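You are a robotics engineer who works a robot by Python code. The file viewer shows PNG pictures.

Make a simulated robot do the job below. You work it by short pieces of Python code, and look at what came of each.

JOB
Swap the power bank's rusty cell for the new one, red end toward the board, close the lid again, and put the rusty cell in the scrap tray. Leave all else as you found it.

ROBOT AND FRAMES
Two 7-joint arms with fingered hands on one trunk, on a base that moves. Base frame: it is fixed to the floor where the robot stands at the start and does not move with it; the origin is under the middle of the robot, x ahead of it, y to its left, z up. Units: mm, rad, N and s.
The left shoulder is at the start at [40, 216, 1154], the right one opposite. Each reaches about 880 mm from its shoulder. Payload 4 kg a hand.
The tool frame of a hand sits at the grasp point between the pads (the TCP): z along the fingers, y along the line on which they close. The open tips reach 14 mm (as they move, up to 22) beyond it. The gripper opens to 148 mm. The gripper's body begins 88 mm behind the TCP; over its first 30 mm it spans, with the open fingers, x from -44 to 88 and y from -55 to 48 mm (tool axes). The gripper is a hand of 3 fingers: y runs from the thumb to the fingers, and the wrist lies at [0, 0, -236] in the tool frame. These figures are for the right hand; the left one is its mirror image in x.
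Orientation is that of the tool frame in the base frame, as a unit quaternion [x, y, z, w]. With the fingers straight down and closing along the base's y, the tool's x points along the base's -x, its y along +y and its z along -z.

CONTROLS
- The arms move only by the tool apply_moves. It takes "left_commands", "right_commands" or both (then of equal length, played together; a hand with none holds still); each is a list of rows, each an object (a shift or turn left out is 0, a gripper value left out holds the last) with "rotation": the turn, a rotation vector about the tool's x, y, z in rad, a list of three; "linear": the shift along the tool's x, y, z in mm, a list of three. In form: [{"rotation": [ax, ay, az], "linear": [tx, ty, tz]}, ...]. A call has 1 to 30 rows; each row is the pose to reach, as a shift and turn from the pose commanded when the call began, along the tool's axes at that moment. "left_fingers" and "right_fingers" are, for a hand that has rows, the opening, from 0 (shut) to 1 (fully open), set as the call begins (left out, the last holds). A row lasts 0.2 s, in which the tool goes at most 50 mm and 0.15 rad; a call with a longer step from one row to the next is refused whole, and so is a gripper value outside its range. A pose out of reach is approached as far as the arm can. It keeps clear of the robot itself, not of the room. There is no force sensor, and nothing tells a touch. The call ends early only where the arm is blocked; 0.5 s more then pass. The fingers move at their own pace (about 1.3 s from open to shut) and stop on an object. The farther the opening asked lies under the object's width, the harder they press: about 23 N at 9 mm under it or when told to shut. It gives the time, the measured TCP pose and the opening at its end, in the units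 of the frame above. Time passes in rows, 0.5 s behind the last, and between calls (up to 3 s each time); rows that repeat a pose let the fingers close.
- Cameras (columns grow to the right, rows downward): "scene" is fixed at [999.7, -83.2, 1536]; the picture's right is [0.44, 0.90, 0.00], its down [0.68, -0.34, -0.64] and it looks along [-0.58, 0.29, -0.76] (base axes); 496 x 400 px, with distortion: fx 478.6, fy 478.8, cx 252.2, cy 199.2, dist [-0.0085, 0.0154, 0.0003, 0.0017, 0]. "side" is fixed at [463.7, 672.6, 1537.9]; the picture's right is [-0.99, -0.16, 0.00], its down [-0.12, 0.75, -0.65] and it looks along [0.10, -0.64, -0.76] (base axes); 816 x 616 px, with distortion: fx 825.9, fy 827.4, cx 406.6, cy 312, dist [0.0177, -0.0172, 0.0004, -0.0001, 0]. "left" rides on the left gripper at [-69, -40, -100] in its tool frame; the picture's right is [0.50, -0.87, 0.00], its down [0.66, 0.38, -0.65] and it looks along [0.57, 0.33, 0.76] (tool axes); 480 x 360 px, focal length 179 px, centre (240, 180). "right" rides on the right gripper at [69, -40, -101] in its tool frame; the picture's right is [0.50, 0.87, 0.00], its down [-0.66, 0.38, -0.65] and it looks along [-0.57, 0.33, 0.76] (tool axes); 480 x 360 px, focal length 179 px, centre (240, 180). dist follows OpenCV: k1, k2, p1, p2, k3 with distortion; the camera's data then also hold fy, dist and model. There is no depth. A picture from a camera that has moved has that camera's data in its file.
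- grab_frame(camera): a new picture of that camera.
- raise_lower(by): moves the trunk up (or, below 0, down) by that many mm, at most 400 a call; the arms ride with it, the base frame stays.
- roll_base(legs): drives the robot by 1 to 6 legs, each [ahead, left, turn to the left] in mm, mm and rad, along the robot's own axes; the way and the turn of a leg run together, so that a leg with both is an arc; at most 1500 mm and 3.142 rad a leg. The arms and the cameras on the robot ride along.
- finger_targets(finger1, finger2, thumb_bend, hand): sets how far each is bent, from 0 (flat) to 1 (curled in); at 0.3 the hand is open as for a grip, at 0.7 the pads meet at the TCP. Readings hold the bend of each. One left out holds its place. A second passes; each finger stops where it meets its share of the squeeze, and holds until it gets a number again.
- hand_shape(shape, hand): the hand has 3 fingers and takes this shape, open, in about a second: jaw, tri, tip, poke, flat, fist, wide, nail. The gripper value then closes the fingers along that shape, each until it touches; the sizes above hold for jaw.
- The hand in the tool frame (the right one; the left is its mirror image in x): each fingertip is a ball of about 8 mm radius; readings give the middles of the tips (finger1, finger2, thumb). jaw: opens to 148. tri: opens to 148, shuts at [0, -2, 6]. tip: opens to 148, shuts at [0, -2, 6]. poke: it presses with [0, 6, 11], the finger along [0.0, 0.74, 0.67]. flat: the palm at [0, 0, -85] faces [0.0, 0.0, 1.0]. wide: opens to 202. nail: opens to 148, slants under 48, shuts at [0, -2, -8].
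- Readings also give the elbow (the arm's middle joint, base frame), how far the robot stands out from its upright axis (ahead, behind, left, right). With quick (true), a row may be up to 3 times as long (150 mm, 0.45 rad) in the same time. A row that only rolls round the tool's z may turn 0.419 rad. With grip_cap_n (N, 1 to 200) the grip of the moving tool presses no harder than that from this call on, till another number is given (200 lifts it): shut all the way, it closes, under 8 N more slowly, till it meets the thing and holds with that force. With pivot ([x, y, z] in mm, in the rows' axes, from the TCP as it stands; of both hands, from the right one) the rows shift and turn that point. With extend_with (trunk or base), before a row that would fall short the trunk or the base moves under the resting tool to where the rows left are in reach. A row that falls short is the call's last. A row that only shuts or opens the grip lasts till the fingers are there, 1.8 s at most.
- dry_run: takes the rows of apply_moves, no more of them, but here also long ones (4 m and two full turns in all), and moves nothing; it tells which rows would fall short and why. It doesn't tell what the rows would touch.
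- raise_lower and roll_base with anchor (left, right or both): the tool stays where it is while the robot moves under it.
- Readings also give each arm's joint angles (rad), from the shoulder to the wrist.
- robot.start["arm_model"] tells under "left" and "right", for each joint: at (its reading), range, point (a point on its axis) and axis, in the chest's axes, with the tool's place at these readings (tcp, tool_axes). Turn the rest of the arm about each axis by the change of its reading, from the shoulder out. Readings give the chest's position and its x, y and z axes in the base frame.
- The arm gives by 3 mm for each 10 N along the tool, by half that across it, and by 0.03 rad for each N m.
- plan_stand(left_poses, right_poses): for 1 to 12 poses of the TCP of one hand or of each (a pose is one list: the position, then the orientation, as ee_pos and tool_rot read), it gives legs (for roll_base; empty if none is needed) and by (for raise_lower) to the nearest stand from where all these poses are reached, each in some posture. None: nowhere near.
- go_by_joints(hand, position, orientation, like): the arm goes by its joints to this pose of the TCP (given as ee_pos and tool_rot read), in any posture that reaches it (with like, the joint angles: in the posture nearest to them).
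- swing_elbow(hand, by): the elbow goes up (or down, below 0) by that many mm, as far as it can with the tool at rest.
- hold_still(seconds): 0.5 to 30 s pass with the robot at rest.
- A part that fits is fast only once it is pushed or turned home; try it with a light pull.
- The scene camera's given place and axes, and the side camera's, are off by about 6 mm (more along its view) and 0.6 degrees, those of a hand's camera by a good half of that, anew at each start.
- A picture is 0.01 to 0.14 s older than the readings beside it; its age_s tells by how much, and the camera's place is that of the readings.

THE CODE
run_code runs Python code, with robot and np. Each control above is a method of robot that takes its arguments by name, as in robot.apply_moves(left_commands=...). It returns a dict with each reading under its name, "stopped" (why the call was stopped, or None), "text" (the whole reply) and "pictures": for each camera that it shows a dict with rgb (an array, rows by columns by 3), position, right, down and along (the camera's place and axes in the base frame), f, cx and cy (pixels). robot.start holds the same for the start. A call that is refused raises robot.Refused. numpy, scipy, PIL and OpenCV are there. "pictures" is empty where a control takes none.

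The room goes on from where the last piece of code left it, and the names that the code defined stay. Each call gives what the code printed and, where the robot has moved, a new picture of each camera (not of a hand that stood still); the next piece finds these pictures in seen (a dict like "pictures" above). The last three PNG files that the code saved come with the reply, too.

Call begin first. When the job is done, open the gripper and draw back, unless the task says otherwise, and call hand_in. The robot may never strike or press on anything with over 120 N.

Request:
begin()

```text
The code runs in /workdir/runs/start0.
time_s: 0.0
left_ee_pos: [357.9, 381.6, 1039.6]
left_tool_rot: [0.001, 1.0, -0.002, -0.001]
left_grip_width: 147.8
left_shape: jaw
left_bend: [0.3, 0.3, 0.3]
left_fingertips: [[-70.0, 41.3, 6.2], [71.0, 40.8, 5.8], [-0.2, -81.3, 5.2]]
left_joint angles: [1.674, 1.299, -1.25, 2.126, -2.269, 2.457, -1.648]
left_elbow: [166.1, 558.4, 1174.2]
right_ee_pos: [451.0, 4.3, 1007.2]
right_tool_rot: [0.002, 1.0, 0.0, 0.0]
right_grip_width: 148.0
right_shape: jaw
right_bend: [0.3, 0.3, 0.3]
right_fingertips: [[70.9, 41.8, 5.3], [-70.5, 40.9, 5.4], [0.2, -82.7, 6.2]]
right_joint angles: [1.724, 0.229, -1.487, 1.71, -2.094, 2.047, 2.382]
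right_elbow: [396.2, -271.2, 1209.1]
trunk travel left (down, up): [-325.0, 181.0]
robot x, y, heading: [-1.5, 0.2, -0.004]
stands out: [535.0, 276.0, 634.0, 325.0]
chest position: [4.2, 1.3, 1154.7]
chest axes: [[1.0, -0.0009, -0.0038], [0.0009, 1.0, -0.0011], [0.0038, 0.0011, 1.0]]
at 0 s; pictures: scene, right, left, side
```

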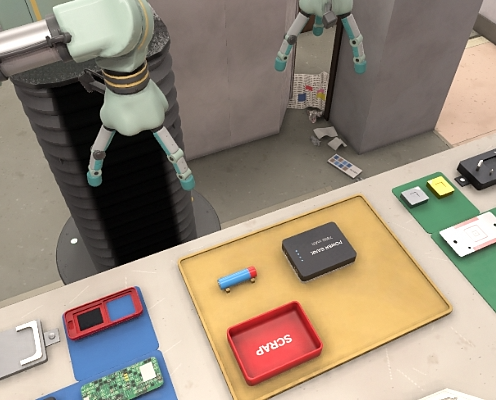

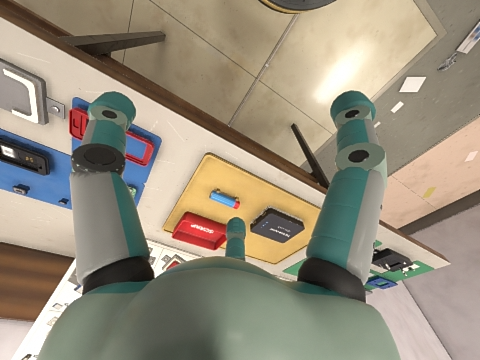

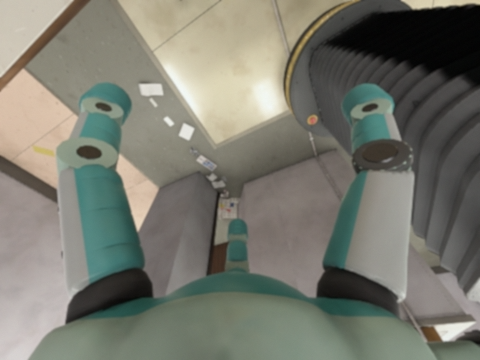

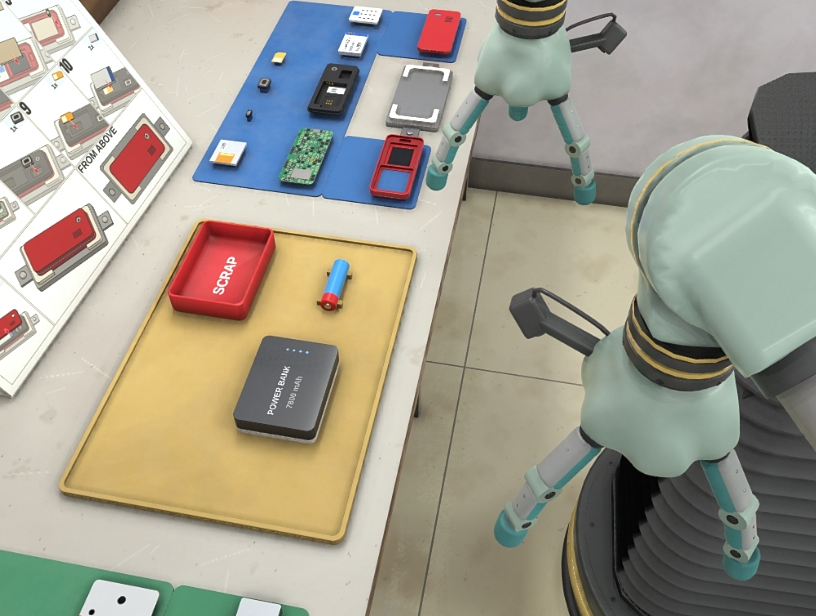

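```python
import numpy as np, cv2
from PIL import Image
print(robot.start.keys())
for k,v in robot.start['pictures'].items():
    print(k,{a:(b if a!='rgb' else b.shape) for a,b in v.items()})
print(robot.start['arm_model'])
def crop(p,box,s,name):
    im=Image.fromarray(p['rgb'] if isinstance(p,dict) else p).crop(box)
    im=im.resize((im.width*s,im.height*s),Image.LANCZOS); im.save(name)
P=robot.start['pictures']
crop(P['side'],(150,200,430,470),4,'a.png')
crop(P['scene'],(190,200,390,400),5,'b.png')
```

```text
dict_keys(['stopped', 'text', 'time_s', 'left_ee_pos', 'left_tool_rot', 'left_grip_width', 'left_shape', 'left_bend', 'left_fingertips', 'left_joint angles', 'left_elbow', 'right_ee_pos', 'right_tool_rot', 'right_grip_width', 'right_shape', 'right_bend', 'right_fingertips', 'right_joint angles', 'right_elbow', 'trunk travel left (down, up)', 'robot x, y, heading', 'stands out', 'chest position', 'chest axes', 'pictures', 'arm_model'])
scene {'position': array([ 999.7,  -83.2, 1536. ]), 'right': array([0.4447, 0.8957, 0.    ]), 'down': array([ 0.6846, -0.3399, -0.6449]), 'along': array([-0.5776,  0.2868, -0.7643]), 'f': 478.6, 'cx': 252.2, 'cy': 199.2, 'fy': 478.8, 'dist': array([-0.0085,  0.0154,  0.0003,  0.0017,  0.    ]), 'model': 'radial', 'age_s': 0.063, 'rgb': (400, 496, 3)}
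right {'position': array([ 384.4,  -36.6, 1106. ]), 'right': array([-0.4964,  0.8681,  0.0022]), 'down': array([0.6585, 0.375 , 0.6525]), 'along': array([ 0.5656,  0.3254, -0.7577]), 'f': 178.9, 'cx': 240.0, 'cy': 180.0, 'age_s': 0.021, 'rgb': (360, 480, 3)}
left {'position': array([ 428.2,  340.4, 1138.5]), 'right': array([-0.5002, -0.8659,  0.0017]), 'down': array([-0.6544,  0.3793,  0.6541]), 'along': array([-0.567 ,  0.326 , -0.7564]), 'f': 178.9, 'cx': 240.0, 'cy': 180.0, 'age_s': 0.041, 'rgb': (360, 480, 3)}
side {'position': array([ 463.7,  672.6, 1537.9]), 'right': array([-0.9879, -0.1551,  0.    ]), 'down': array([-0.1179,  0.7513, -0.6493]), 'along': array([ 0.1007, -0.6414, -0.7605]), 'f': 825.9, 'cx': 406.6, 'cy': 312.0, 'fy': 827.4, 'dist': array([ 0.0177, -0.0172,  0.0004, -0.0001,  0.    ]), 'model': 'radial', 'age_s': 0.069, 'rgb': (616, 816, 3)}
{'left': {'at': [1.67325, 1.29783, -1.24878, 2.12581, -2.26963, 2.45725, -1.64724], 'range': [[-1.15192, 2.96706], [-0.40143, 2.56563], [-2.56563, 2.56563], [0.03491, 2.51327], [-2.86234, 2.86234], [-2.86234, 2.86234], [-3.00197, 3.00197]], 'point': [[35.6, 145.1, 0.0], [35.6, 215.2, 0.1], [64.9, 320.8, 3.3], [159.8, 559.2, 23.3], [234.0, 515.3, 60.2], [347.8, 378.4, 123.3], [348.1, 378.4, 68.3]], 'axis': [[0.0, -1.0, -0.0011], [-0.1061, -0.0011, 0.9944], [-0.268, -0.963, -0.0297], [0.4036, -0.0842, -0.911], [-0.6023, 0.7251, -0.3339], [-0.0694, 0.8627, 0.5009], [-0.0067, -0.0013, 1.0]], 'slides': [False, False, False, False, False, False, False], 'tcp': [349.3, 378.7, -112.4], 'tool_axes': [[-1.0, 0.0, -0.0067], [0.0, 1.0, 0.0014], [0.0067, 0.0013, -1.0]]}, 'right': {'at': [1.72404, 0.22934, -1.48772, 1.71042, -2.09457, 2.04657, 2.38168], 'range': [[-1.15192, 2.96706], [-0.40143, 2.56563], [-2.56563, 2.56563], [0.03491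, 2.51327], [-2.86234, 2.86234], [-2.86234, 2.86234], [-3.00197, 3.00197]], 'point': [[35.6, -147.7, -0.3], [35.6, -217.9, -0.4], [141.0, -242.8, 16.3], [393.2, -271.8, 58.7], [429.4, -186.3, 72.3], [443.5, 1.2, 90.5], [443.8, 1.4, 35.5]], 'axis': [[0.0, -1.0, -0.0011], [0.1564, 0.0011, -0.9877], [0.9618, -0.2274, 0.1521], [-0.1745, -0.082, 0.9812], [0.0748, 0.9925, 0.0962], [-0.6232, 0.5996, -0.5021], [0.0056, 0.0026, -1.0]], 'slides': [False, False, False, False, False, False, False], 'tcp': [444.8, 1.8, -145.2], 'tool_axes': [[-1.0, 0.0029, -0.0056], [0.0029, 1.0, 0.0026], [0.0056, 0.0026, -1.0]]}}
at 0 s; pictures: a.png, b.png
```

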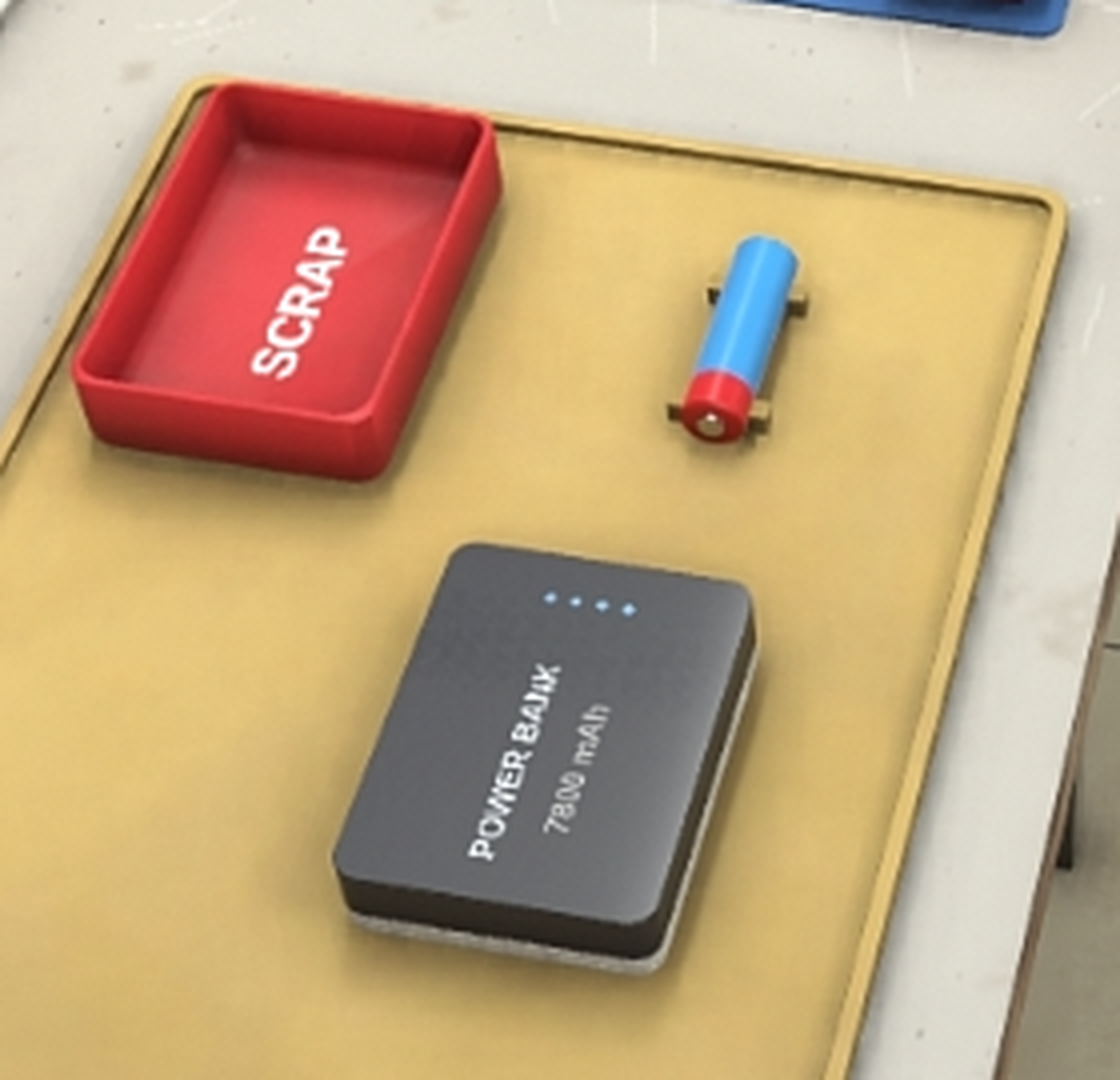

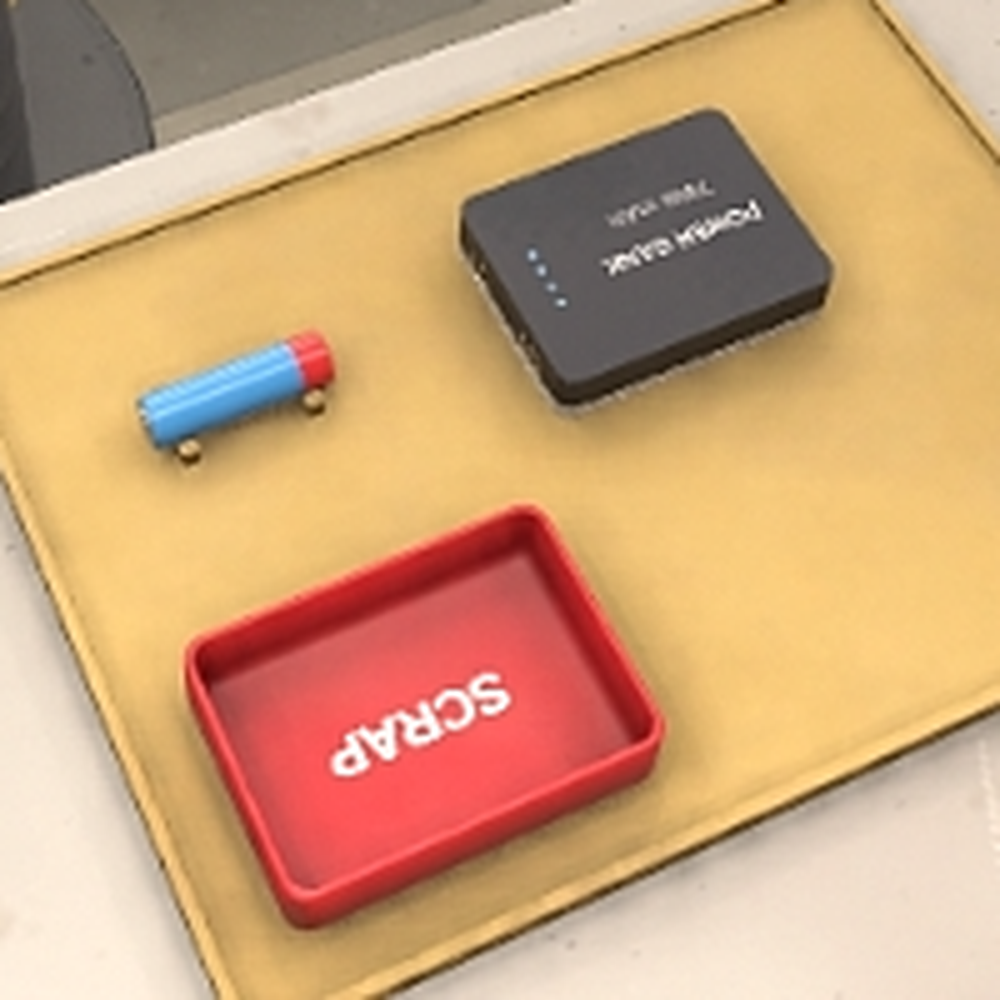

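```python
from scipy.spatial.transform import Rotation as Rot
np.set_printoptions(precision=3,suppress=True,linewidth=160)
def ray(p,u,v):
    fy=p.get('fy',p['f'])
    if 'dist' in p:
        K=np.array([[p['f'],0,p['cx']],[0,fy,p['cy']],[0,0,1.]])
        x,y=cv2.undistortPoints(np.array([[[u,v]]],float),K,np.array(p['dist'],float))[0,0]
    else: x,y=(u-p['cx'])/p['f'],(v-p['cy'])/fy
    d=x*np.array(p['right'])+y*np.array(p['down'])+np.array(p['along'])
    return np.array(p['position'],float),d/np.linalg.norm(d)
def proj(p,X):
    X=np.atleast_2d(X)-p['position']
    c=np.stack([X@p['right'],X@p['down'],X@p['along']],1)
    fy=p.get('fy',p['f'])
    K=np.array([[p['f'],0,p['cx']],[0,fy,p['cy']],[0,0,1.]])
    return cv2.projectPoints(c,np.zeros(3),np.zeros(3),K,np.array(p.get('dist',np.zeros(5)),float))[0][:,0]
def tri(*obs):
    A=np.zeros((3,3));b=np.zeros(3);rs=[]
    for p,u,v in obs:
        o,d=ray(p,u,v);M=np.eye(3)-np.outer(d,d);A+=M;b+=M@o;rs.append((o,M))
    X=np.linalg.solve(A,b)
    return X,[round(float(np.linalg.norm(M@(X-o))),1) for o,M in rs]
def onz(p,u,v,z):
    o,d=ray(p,u,v);return o+d*(z-o[2])/d[2]
sd=lambda x,y:(P['side'],150+x/4-.5,200+y/4-.5)
sc=lambda x,y:(P['scene'],190+x/5-.5,200+y/5-.5)
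pairs={'led1':((550,598),(561,302)),'led4':((628,609),(532,255)),
'c_far_right':((462,545),(563,385)),'c_near_right':((750,587),(463,205)),'c_near_left':((655,920),(718,110)),'c_far_left':((334,868),(833,270)),
'tray1':((225,85),(295,897)),'tray2':((490,117),(187,648)),'tray3':((370,422),(533,505)),'tray4':((77,372),(662,733)),
'mat':((1065,192),(-50,300)),'cellred':((722,390),(312,355)),'cellend':((768,255),(152,420))}
for k,(a,b) in pairs.items(): print(k,*tri(sd(*a),sc(*b)))
print(tri((P['side'],416,248),(P['scene'],178,262)))
print(tri((P['side'],343,541),(P['scene'],361,195)))
print(tri((P['side'],60,489),(P['scene'],453,310)))
```

```text
led1 [658.866 180.485 879.118] [5.1, 5.1]
led4 [638.741 180.978 879.197] [4.9, 4.9]
c_far_right [685.553 166.122 877.82 ] [5.4, 5.4]
c_near_right [610.46  169.818 879.229] [4.2, 4.2]
c_near_left [612.493 269.037 876.839] [3.7, 3.7]
c_far_left [688.3   267.019 879.444] [5.9, 5.9]
tray1 [794.84   18.132 885.224] [5.5, 5.5]
tray2 [716.721  20.873 886.689] [4.6, 4.6]
tray3 [719.321 134.41  883.015] [4.4, 4.4]
tray4 [799.122 131.225 885.354] [5.1, 5.1]
mat [556.54    3.476 862.738] [1.9, 1.9]
cellred [634.752 100.138 871.505] [2.8, 2.8]
cellend [632.996  45.211 868.547] [3.8, 3.8]
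(array([556.887,  -0.044, 858.228]), [1.7, 1.7])
(array([566.802, 362.947, 851.797]), [2.6, 2.6])
(array([830.018, 354.37 , 856.232]), [4.9, 4.9])
at 0 s; pictures: none, as the robot has not moved
```

```python
S={'last':robot.start}
def pose(h,r=None):
    r=r or S['last']; return np.array(r[h+'_ee_pos'],float),Rot.from_quat(r[h+'_tool_rot'])
CMD={h:pose(h) for h in ('left','right')}
def Rdown(yaw_deg):
    # tool y along the base direction at yaw_deg (0=+x, 90=+y), z down
    a=np.radians(yaw_deg); y=np.array([np.cos(a),np.sin(a),0]); z=np.array([0,0,-1.]); x=np.cross(y,z)
    return Rot.from_matrix(np.stack([x,y,z],1))
def mkrows(h,p,R,step=35,astep=0.13,n=None,base=None):
    p0,R0=base or CMD[h]
    d=R0.inv().apply(np.array(p,float)-p0); rv=(R0.inv()*R).as_rotvec()
    n=n or max(1,int(np.ceil(max(np.linalg.norm(d)/step,np.linalg.norm(rv)/astep))))
    return [{'linear':(d*i/n).tolist(),'rotation':(rv*i/n).tolist()} for i in range(1,n+1)]
def show(r,hs=('left','right')):
    for h in hs:
        p,R=pose(h,r); pc,Rc=CMD[h]
        print(h,'p',p,'err',p-pc,'rerr',(R*Rc.inv()).as_rotvec(),'w',r[h+'_grip_width'],'bend',r[h+'_bend'])
    if r['stopped']: print('STOPPED',r['stopped'])
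def move(h,p=None,R=None,f=None,step=35,astep=0.13,hold=0,quiet=False,**kw):
    p=CMD[h][0] if p is None else np.array(p,float); R=CMD[h][1] if R is None else R
    rows=mkrows(h,p,R,step,astep)
    if len(rows)+hold>30:
        p0,R0=CMD[h]; pm=(p0+p)/2; Rm=R0*Rot.from_rotvec((R0.inv()*R).as_rotvec()/2)
        r=move(h,pm,Rm,f,step,astep,0,True,**kw)
        if r['stopped']: return r
        return move(h,p,R,f,step,astep,hold,quiet,**kw)
    rows=rows+[rows[-1]]*hold
    a={h+'_commands':rows}
    if f is not None: a[h+'_fingers']=f
    r=robot.apply_moves(**a,**kw); S['last']=r; CMD[h]=(p,R)
    if r['stopped']: print(r['text'])
    if not quiet: show(r,(h,))
    return r
def dry(h,p,R):
    r=robot.dry_run(**{h+'_commands':mkrows(h,p,R,step=60,astep=0.2)}); print(r['text'])
def tipsw(h,r=None):
    r=r or S['last']; p,R=pose(h,r); return p+R.apply(np.array(r[h+'_fingertips']))
dry('right',[650,218,960],Rdown(0))
dry('right',[650,218,880],Rdown(0))
dry('right',[650,218,880],Rdown(180))
dry('right',[650,218,880],Rdown(90))
dry('left',[650,218,880],Rdown(0))
dry('left',[650,218,880],Rdown(180))
dry('left',[650,218,880],Rdown(90))
```

```text
right hand would fall short: row 6, 7, 8 (row 6: joint 2 at its end (1 is at the shoulder); short by 38.0 mm and 0.209 rad; no clear posture reaches the last pose from here; it does with the base 200.0 mm ahead and 0.0 to the left; with extend_with the robot looks for a place from which the rows are in reach)
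right fingertips at the last pose, as now bent (base frame): [[691.0, 287.0, 953.0], [691.0, 145.0, 953.0], [568.0, 216.0, 953.0]]
right hand would fall short: row 6, 7, 8 (row 6: joint 2 at its end (1 is at the shoulder); short by 38.0 mm and 0.192 rad; no clear posture reaches the last pose from here; it does with the base 200.0 mm ahead and 0.0 to the left; with extend_with the robot looks for a place from which the rows are in reach)
right fingertips at the last pose, as now bent (base frame): [[691.0, 287.0, 873.0], [691.0, 145.0, 873.0], [568.0, 216.0, 873.0]]
right hand would fall short: row 6, 7, 8 (row 6: joint 2 at its end (1 is at the shoulder); short by 38.0 mm and 0.192 rad; no clear posture reaches the last pose from here; it does with the base 200.0 mm ahead and 0.0 to the left; with extend_with the robot looks for a place from which the rows are in reach)
right fingertips at the last pose, as now bent (base frame): [[609.0, 145.0, 873.0], [609.0, 287.0, 873.0], [732.0, 216.0, 873.0]]
right hand would fall short: row 4, 5, 6 (row 4: joint 2 at its end (1 is at the shoulder); short by 11.0 mm and 0.0 rad; no clear posture reaches the last pose from here; it does with the base 200.0 mm ahead and 0.0 to the left; with extend_with the robot looks for a place from which the rows are in reach)
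right fingertips at the last pose, as now bent (base frame): [[579.0, 257.0, 873.0], [721.0, 257.0, 873.0], [650.0, 134.0, 873.0]]
left hand would fall short: row 8 (row 8: joint 7 at its end (1 is at the shoulder); short by 17.0 mm and 0.07 rad; another posture of the arm reaches the last pose; with extend_with the robot looks for a place from which the rows are in reach)
left fingertips at the last pose, as now bent (base frame): [[690.0, 146.0, 874.0], [690.0, 288.0, 874.0], [567.0, 216.0, 874.0]]
every row is in reach
left fingertips at the last pose, as now bent (base frame): [[608.0, 288.0, 874.0], [608.0, 146.0, 873.0], [731.0, 217.0, 874.0]]
every row is in reach
left fingertips at the last pose, as now bent (base frame): [[720.0, 258.0, 874.0], [578.0, 258.0, 874.0], [649.0, 135.0, 873.0]]
at 0 s; pictures: scene, side
```

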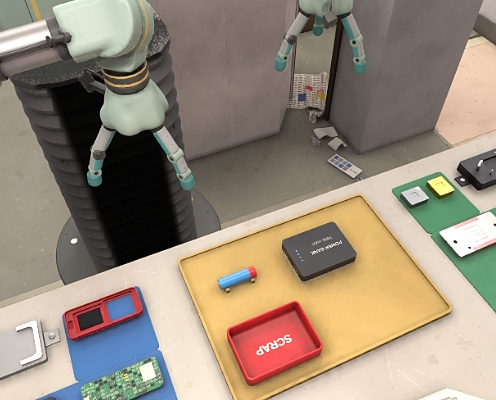

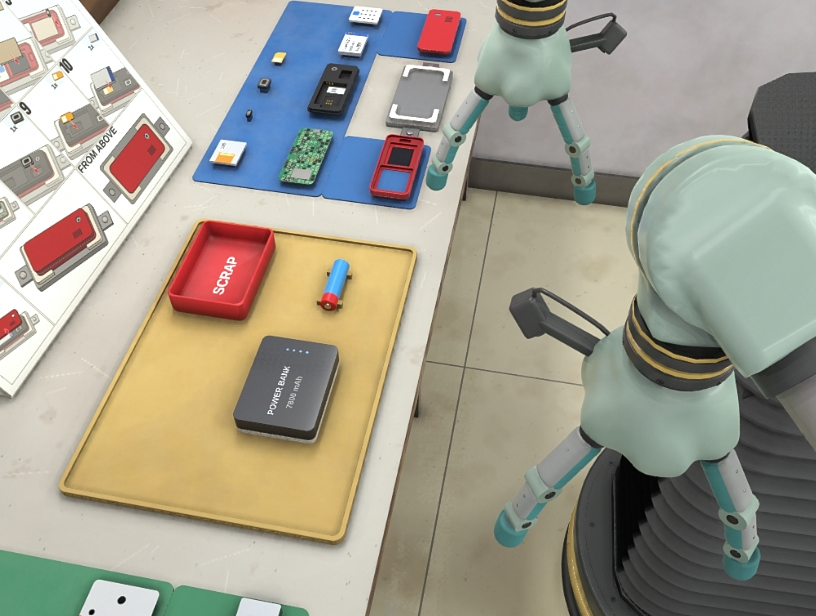

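```python
for uv in [(195,162),(283,133),(290,108),(330,120),(365,178),(437,130),(220,225),(57,255)]:
    print(uv,onz(P['scene'],*uv,0))
print('table edge',onz(P['scene'],0,308,850),onz(P['scene'],496,137,850),onz(P['side'],370,610,850),onz(P['side'],470,150,850))
print('leg',onz(P['side'],416,417,0),onz(P['side'],464,200,0))
print('legs R',[onz(P['right'],*uv,0) for uv in [(165,35),(295,125)]])
q=lambda y:Rdown(y).as_quat().tolist()
r=robot.plan_stand(left_poses=[[650,218,880]+q(0),[650,218,880]+q(180),[635,70,870]+q(0),[635,70,870]+q(180),[755,75,900]+q(180)],right_poses=[[650,218,880]+q(0),[650,218,880]+q(180),[635,70,870]+q(0),[635,70,870]+q(180),[755,75,900]+q(0)])
print(r['text'])
```

```text
(195, 162) [-471.483  360.031    0.   ]
(283, 133) [-464.716  807.31     0.   ]
(290, 108) [-611.74   927.937    0.   ]
(330, 120) [-445.17  1057.888    0.   ]
(365, 178) [-50.785 987.358   0.   ]
(437, 130) [-156.194 1476.526    0.   ]
(220, 225) [-97.211 316.999   0.   ]
(57, 255) [-243.596 -301.531    0.   ]
table edge [ 505.136 -282.285  850.   ] [555.812 709.744 850.   ] [534.309 420.209 850.   ] [ 515.802 -196.547  850.   ]
leg [ 599.64 -327.04    0.  ] [  573.479 -1051.019     0.   ]
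legs R [array([ 590.558, -330.799,    0.   ]), array([627.566, 514.302,   0.   ])]
legs: [[300.0, 75.0, 0.0]]
by: 100.0
at 0 s; pictures: scene, side
```

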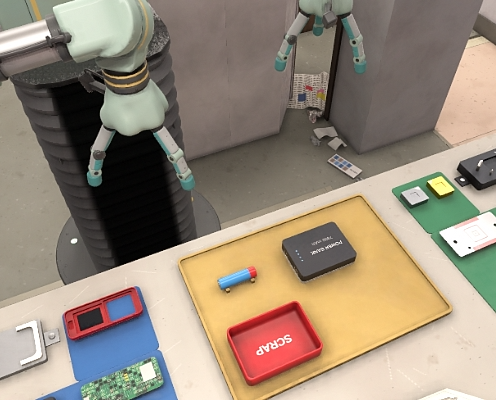

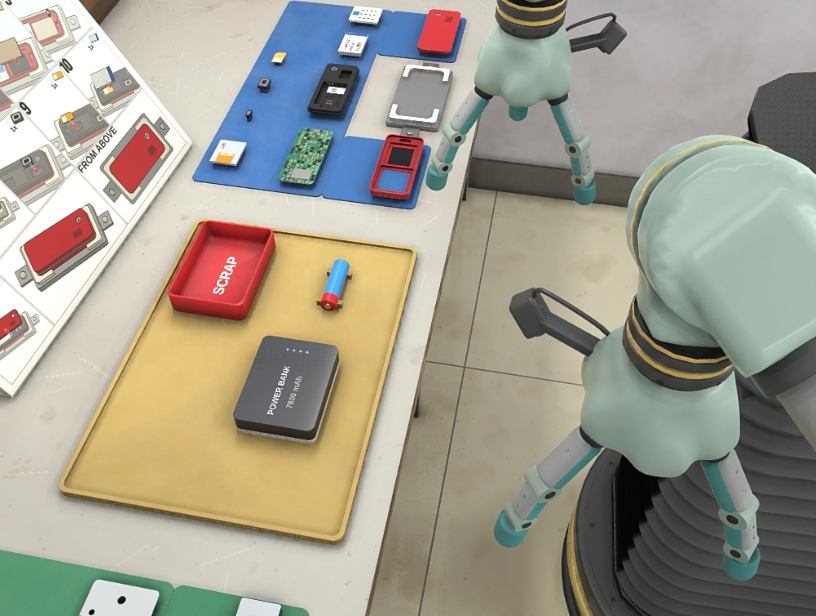

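```python
r=robot.roll_base(legs=[[180,150,0]]); S['last']=r; print(r['text'])
CMD={h:pose(h) for h in ('left','right')}
```

```text
time_s: 2.5
left_ee_pos: [531.9, 528.0, 1039.2]
left_tool_rot: [0.0, 1.0, -0.002, 0.0]
left_grip_width: 147.8
left_shape: jaw
left_bend: [0.3, 0.3, 0.3]
left_fingertips: [[-70.0, 41.3, 6.2], [71.0, 40.8, 5.8], [-0.2, -81.3, 5.2]]
left_joint angles: [1.674, 1.297, -1.248, 2.128, -2.269, 2.459, -1.646]
left_elbow: [342.8, 708.7, 1177.6]
right_ee_pos: [628.4, 150.8, 1006.0]
right_tool_rot: [0.001, 1.0, 0.0, 0.0]
right_grip_width: 148.0
right_shape: jaw
right_bend: [0.3, 0.3, 0.3]
right_fingertips: [[70.9, 41.8, 5.3], [-70.5, 40.9, 5.4], [0.2, -82.7, 6.2]]
right_joint angles: [1.724, 0.232, -1.487, 1.714, -2.094, 2.047, 2.382]
right_elbow: [576.8, -122.1, 1213.4]
trunk travel left (down, up): [-325.0, 181.0]
robot x, y, heading: [178.2, 151.9, 0.001]
stands out: [534.0, 276.0, 634.0, 325.0]
chest position: [181.1, 149.2, 1154.3]
chest axes: [[1.0, 0.0004, -0.0032], [-0.0004, 1.0, -0.0017], [0.0032, 0.0017, 1.0]]
at 3 s; pictures: scene, right, left, side
```

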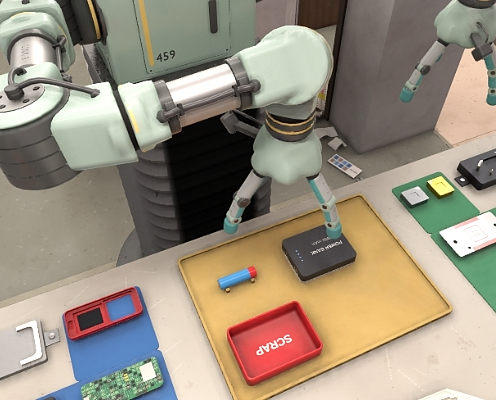

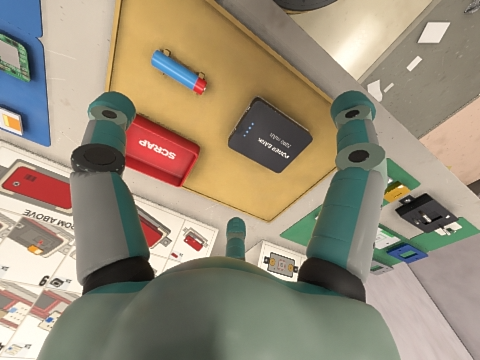

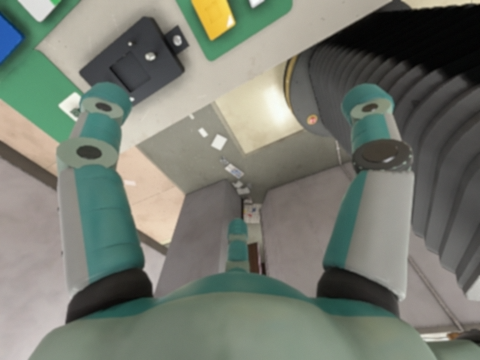

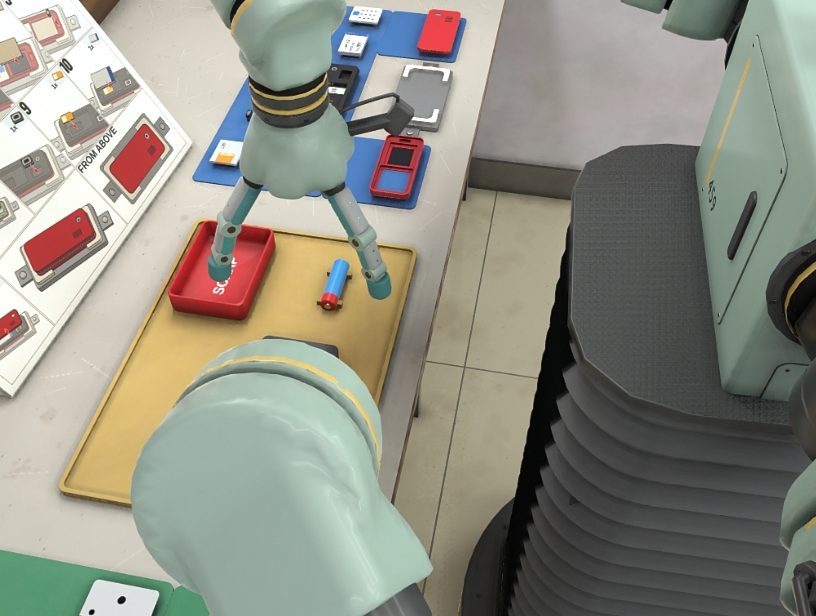

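```python
dry('left',[500,660,990],Rdown(90))
r=move('left',[500,660,990],Rdown(90))
dry('right',[650,218,940],Rdown(90))
dry('right',[650,218,940],Rdown(0))
dry('right',[650,218,940],Rdown(180))
r=move('right',[650,200,940],Rdown(90))
```

```text
every row is in reach
left fingertips at the last pose, as now bent (base frame): [[572.0, 701.0, 985.0], [430.0, 701.0, 985.0], [501.0, 578.0, 985.0]]
left p [499.2 658.6 991. ] err [-0.8 -1.4  1. ] rerr [0.004 0.002 0.   ] w 147.8 bend [0.3, 0.3, 0.3]
every row is in reach
right fingertips at the last pose, as now bent (base frame): [[579.0, 259.0, 935.0], [721.0, 259.0, 934.0], [650.0, 136.0, 935.0]]
right hand would fall short: row 6, 7, 8 (row 6: joint 5, 7 at its end (1 is at the shoulder); short by 6.0 mm and 0.105 rad; another posture of the arm reaches the last pose; with extend_with the robot looks for a place from which the rows are in reach)
right fingertips at the last pose, as now bent (base frame): [[691.0, 289.0, 935.0], [691.0, 147.0, 935.0], [568.0, 218.0, 935.0]]
every row is in reach
right fingertips at the last pose, as now bent (base frame): [[609.0, 147.0, 935.0], [609.0, 289.0, 935.0], [732.0, 218.0, 934.0]]
right p [649.3 199.1 940.6] err [-0.7 -0.9  0.6] rerr [ 0.     0.002 -0.002] w 148.0 bend [0.3, 0.3, 0.3]
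at 7 s; pictures: scene, right, left, side
```

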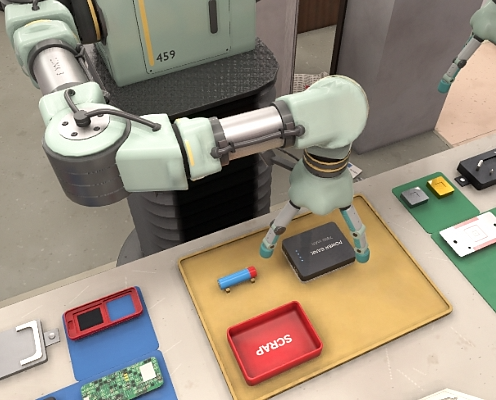

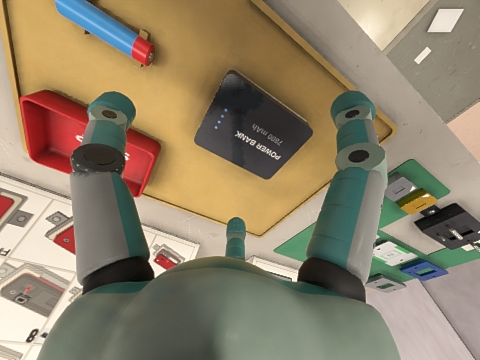

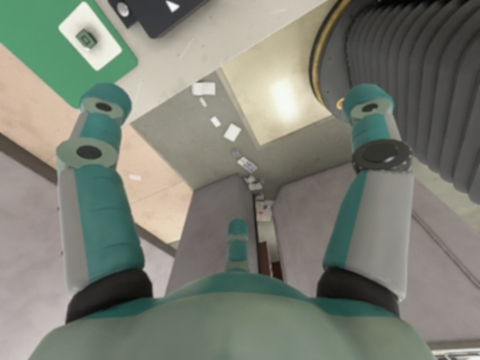

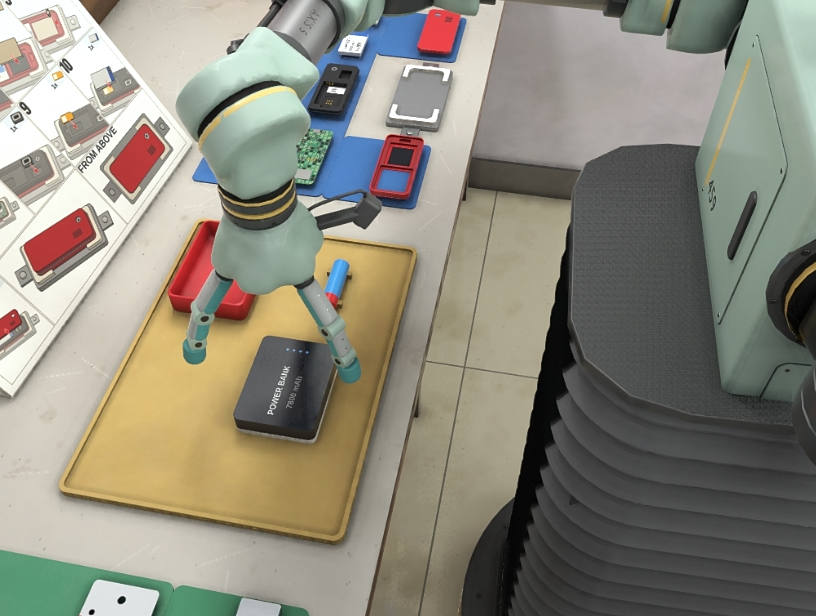

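```python
V=[]
def snap(h='right',tag='',others=True):
    r=robot.grab_frame(camera=h)
    e={'tag':tag,'h':h,'pic':r['pictures'][h],'pose':pose(h),'cmd':CMD[h],'tips':np.array(S['last'][h+'_fingertips'])}
    if others:
        for c in ('side','scene'): e[c]=robot.grab_frame(camera=c)['pictures'][c]
    V.append(e); return e
e=snap(tag='y90')
print(e['pic']['position'],e['pose'][0])
for p,y in [([650,218,925],135),([650,218,925],180),([650,280,925],215),([650,218,925],90),([630,218,925],45),([590,200,915],60)]:
    r=move('right',p,Rdown(y),hold=1); 
    if r['stopped']: break
    snap(tag=str(y))
def sheet(ims,name,cols=3):
    h=max(i.shape[0] for i in ims);w=max(i.shape[1] for i in ims)
    rows=(len(ims)+cols-1)//cols; o=np.zeros((rows*h,cols*w,3),np.uint8)
    for k,i in enumerate(ims): o[k//cols*h:k//cols*h+i.shape[0],k%cols*w:k%cols*w+i.shape[1]]=i
    Image.fromarray(o).save(name)
sheet([v['pic']['rgb'] for v in V],'a.png')
```

```text
[ 580.7  160.  1042.4] [649.3 199.1 940.6]
right p [649.  218.3 926.8] err [-1.   0.3  1.8] rerr [0.005 0.004 0.   ] w 148.0 bend [0.3, 0.3, 0.3]
right p [649.3 218.6 924.9] err [-0.7  0.6 -0.1] rerr [0.    0.003 0.003] w 148.0 bend [0.3, 0.3, 0.3]
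right p [650.2 278.8 925.6] err [ 0.2 -1.2  0.6] rerr [0.001 0.002 0.001] w 148.0 bend [0.3, 0.3, 0.3]
right p [651.3 218.3 925.5] err [1.3 0.3 0.5] rerr [-0.004  0.006 -0.004] w 148.0 bend [0.3, 0.3, 0.3]
right p [630.2 217.6 926.5] err [ 0.2 -0.4  1.5] rerr [ 0.002  0.006 -0.003] w 148.0 bend [0.3, 0.3, 0.3]
right p [589.7 197.9 915.9] err [-0.3 -2.1  0.9] rerr [0.001 0.004 0.002] w 148.0 bend [0.3, 0.3, 0.3]
at 19 s; pictures: scene, right, side, a.png
```

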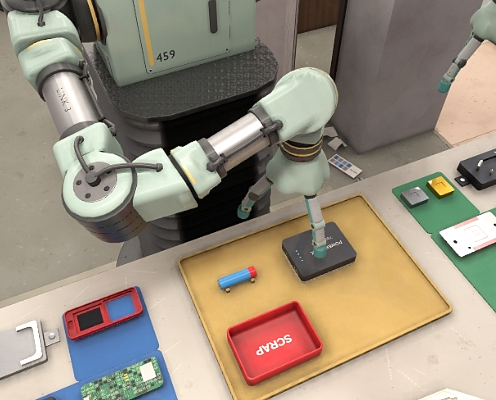

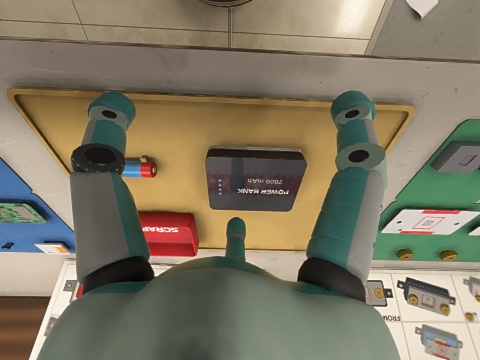

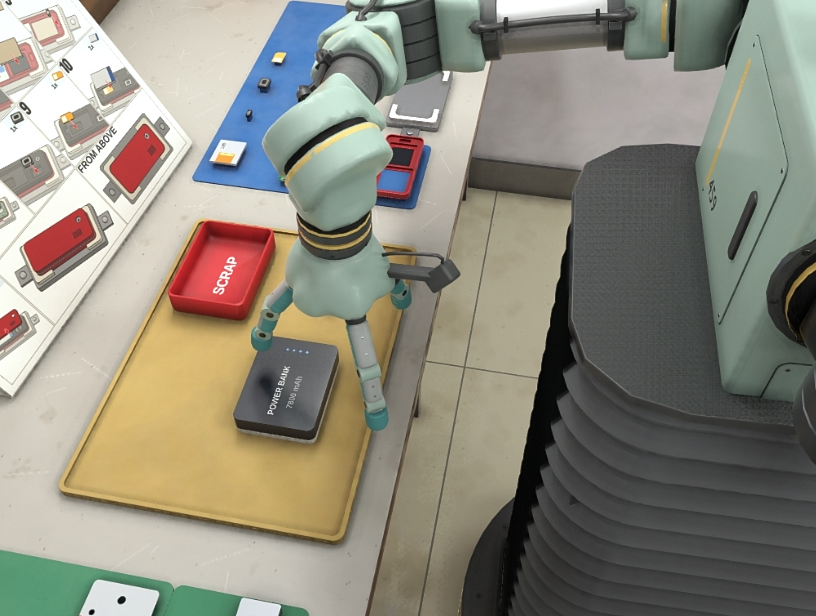

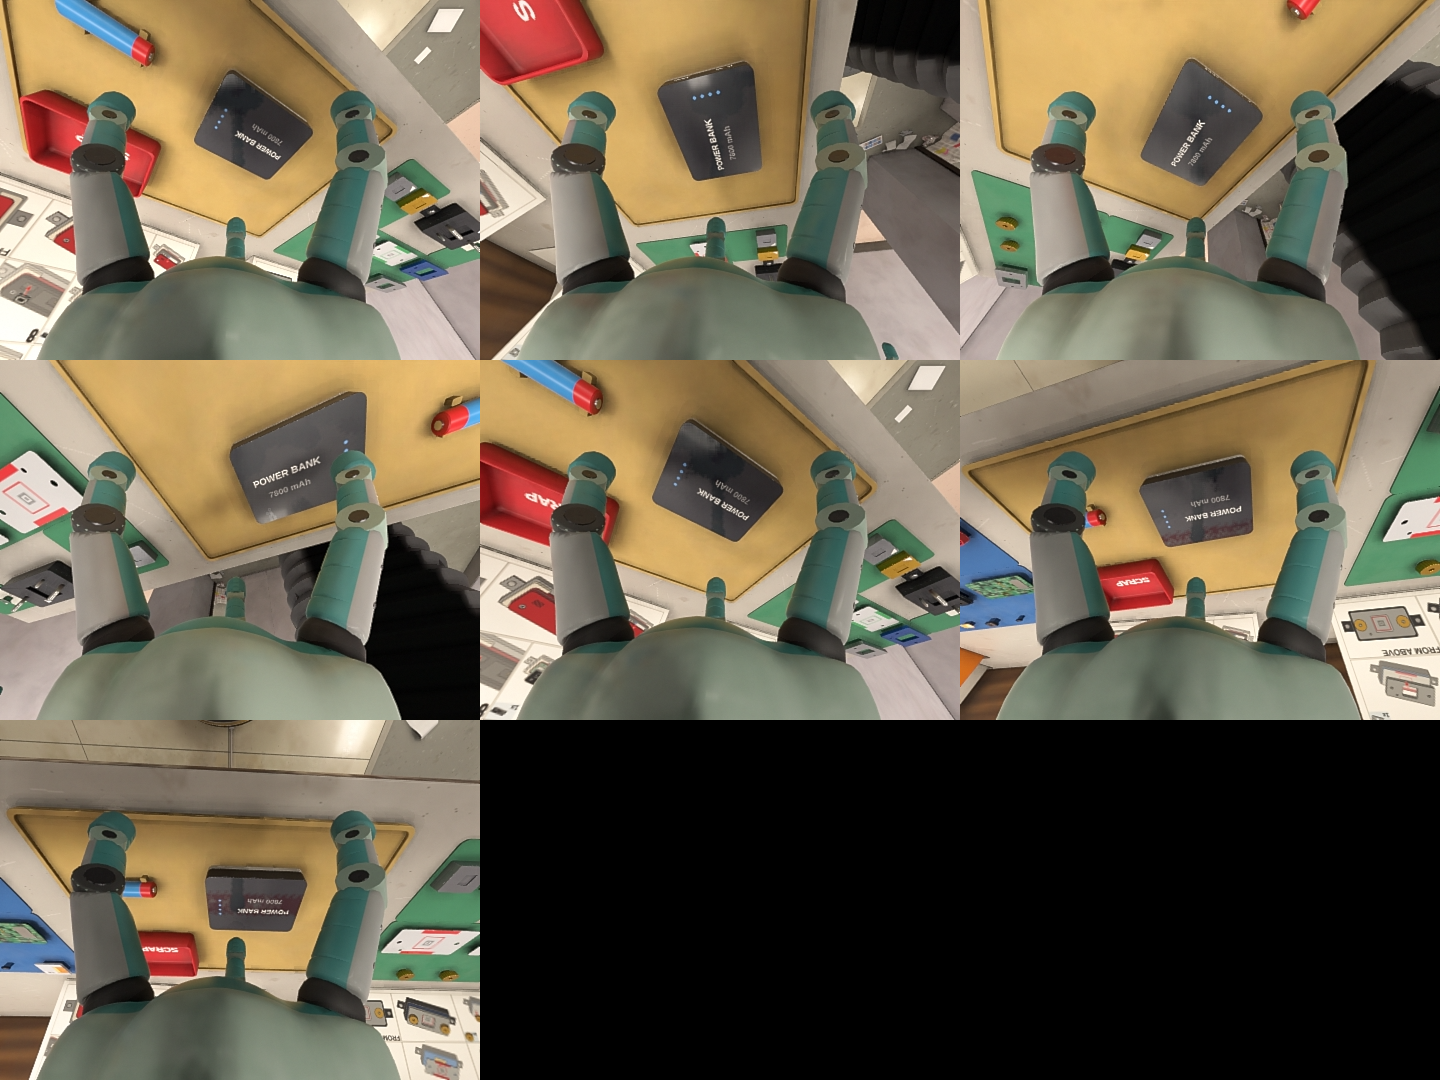

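```python
def rect(p,z,x0,x1,y0,y1,s=4):
    # top view: up=+x, left=+y
    xs=x1-(np.arange(int((x1-x0)*s))+.5)/s; ys=y1-(np.arange(int((y1-y0)*s))+.5)/s
    X,Y=np.meshgrid(xs,ys,indexing='ij'); W=np.stack([X,Y,np.full_like(X,z)],-1).reshape(-1,3)
    uv=proj(p,W).reshape(X.shape+(2,)).astype(np.float32)
    return cv2.remap(p['rgb'],uv[...,0],uv[...,1],cv2.INTER_CUBIC)
ims=[rect(v['pic'],878,595,705,155,285,3) for v in V]+[rect(P[c],878,595,705,155,285,3) for c in('side','scene')]
sheet(ims,'a.png')
def cr(p,box,s): 
    a=p['rgb'][box[1]:box[3],box[0]:box[2]]; return cv2.resize(a,None,fx=s,fy=s,interpolation=cv2.INTER_CUBIC)
sheet([cr(V[6]['pic'],(190,130,320,220),6),cr(V[5]['pic'],(170,85,300,195),6),cr(V[1]['pic'],(165,45,295,135),6),cr(V[3]['pic'],(240,20,380,120),5)],'b.png',2)
```

```text
at 19 s; pictures: a.png, b.png
```

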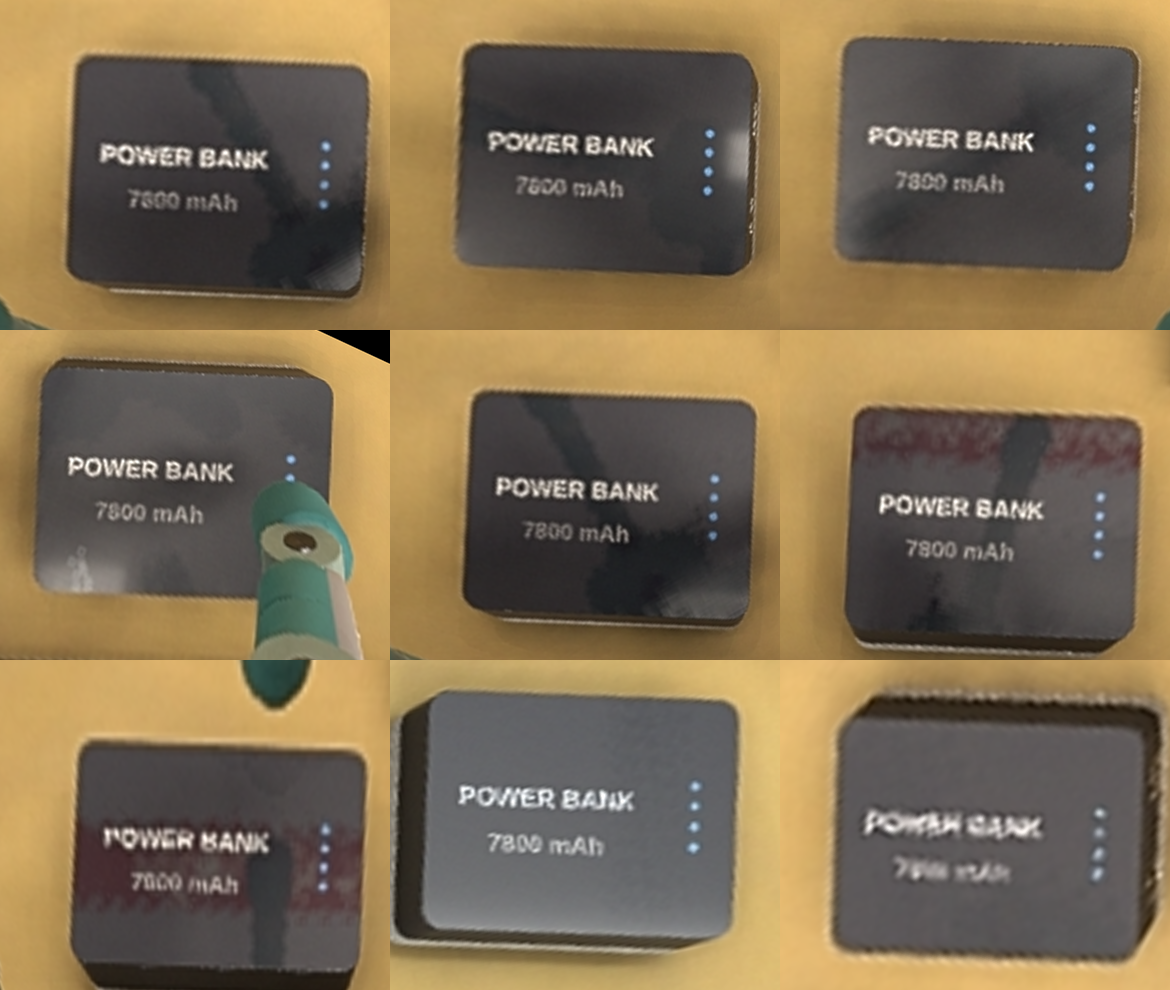

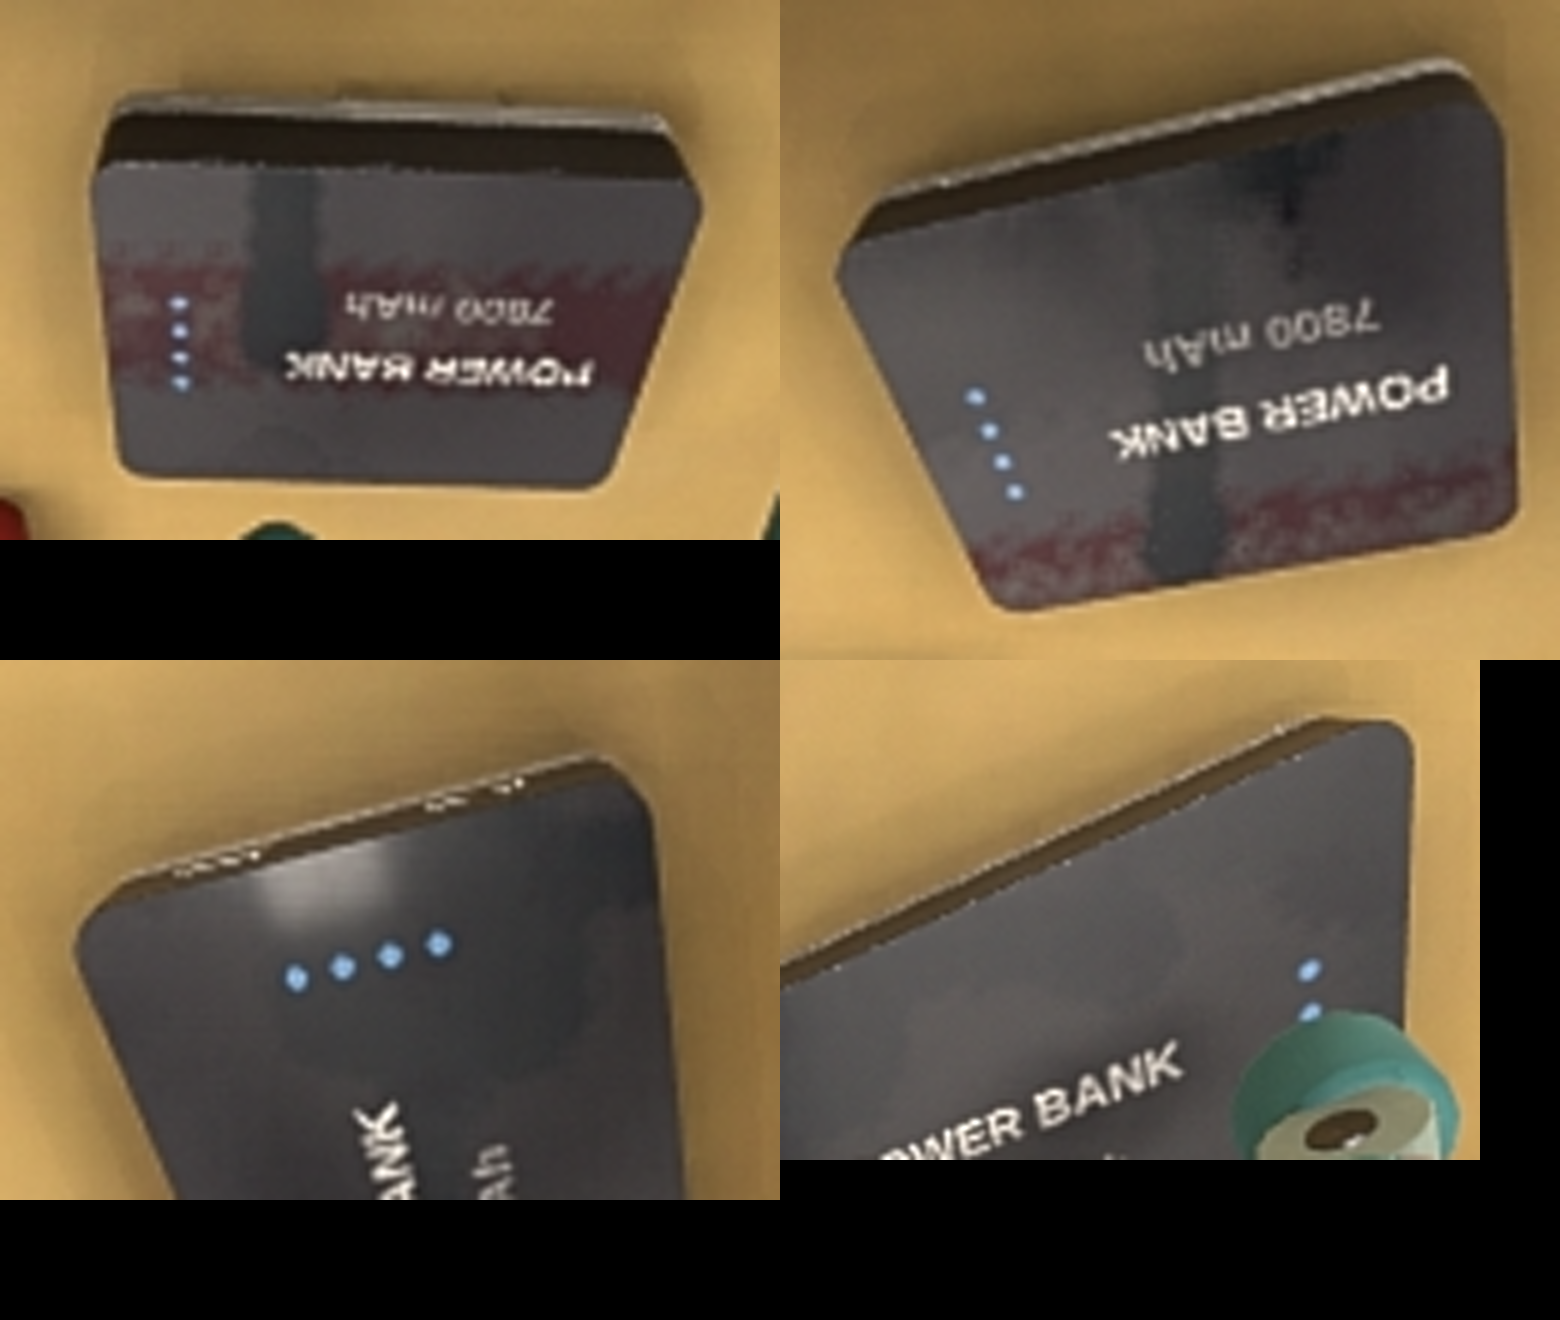

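```python
def Rt(yaw,tx=0,ty=0):
    return Rot.from_rotvec(np.radians([tx,ty,0]))*Rdown(yaw)
for p,R in [([640,218,945],Rt(90,0,-25)),([650,218,945],Rt(150,25,0)),([660,190,945],Rt(150,-20,0)),([690,200,950],Rt(90,0,20)),([680,120,960],Rt(120)),([670,90,930],Rt(180))]:
    d=robot.dry_run(right_commands=mkrows('right',p,R,60,0.2))['text']
    if not d.startswith('every'): print(d); continue
    r=move('right',p,R,hold=2)
    print(tipsw('right')[:,2])
    if r['stopped']: break
    snap(tag='t')
sheet([v['pic']['rgb'] for v in V[7:]],'a.png')
```

```text
right p [639.2 217.7 945.9] err [-0.8 -0.3  0.9] rerr [-0.     0.003  0.   ] w 148.0 bend [0.3, 0.3, 0.3]
[911.326 970.594 940.189]
right p [649.7 219.1 945. ] err [-0.3  1.1  0. ] rerr [0.002 0.004 0.001] w 148.0 bend [0.3, 0.3, 0.3]
[923.276 974.678 921.522]
right p [660.4 189.6 945.9] err [ 0.4 -0.4  0.9] rerr [ 0.001  0.    -0.004] w 148.0 bend [0.3, 0.3, 0.3]
[954.753 912.993 954.248]
right p [689.9 199.7 951.7] err [-0.1 -0.3  1.7] rerr [-0.001  0.001  0.004] w 148.0 bend [0.3, 0.3, 0.3]
[970.959 922.421 946.049]
right p [679.2 118.6 961.2] err [-0.8 -1.4  1.2] rerr [ 0.001 -0.002  0.005] w 148.0 bend [0.3, 0.3, 0.3]
[955.741 955.915 955.043]
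right p [669.8  89.9 930.6] err [-0.2 -0.1  0.6] rerr [-0.004  0.004 -0.003] w 148.0 bend [0.3, 0.3, 0.3]
[925.778 925.074 924.051]
at 33 s; pictures: scene, right, side, a.png
```

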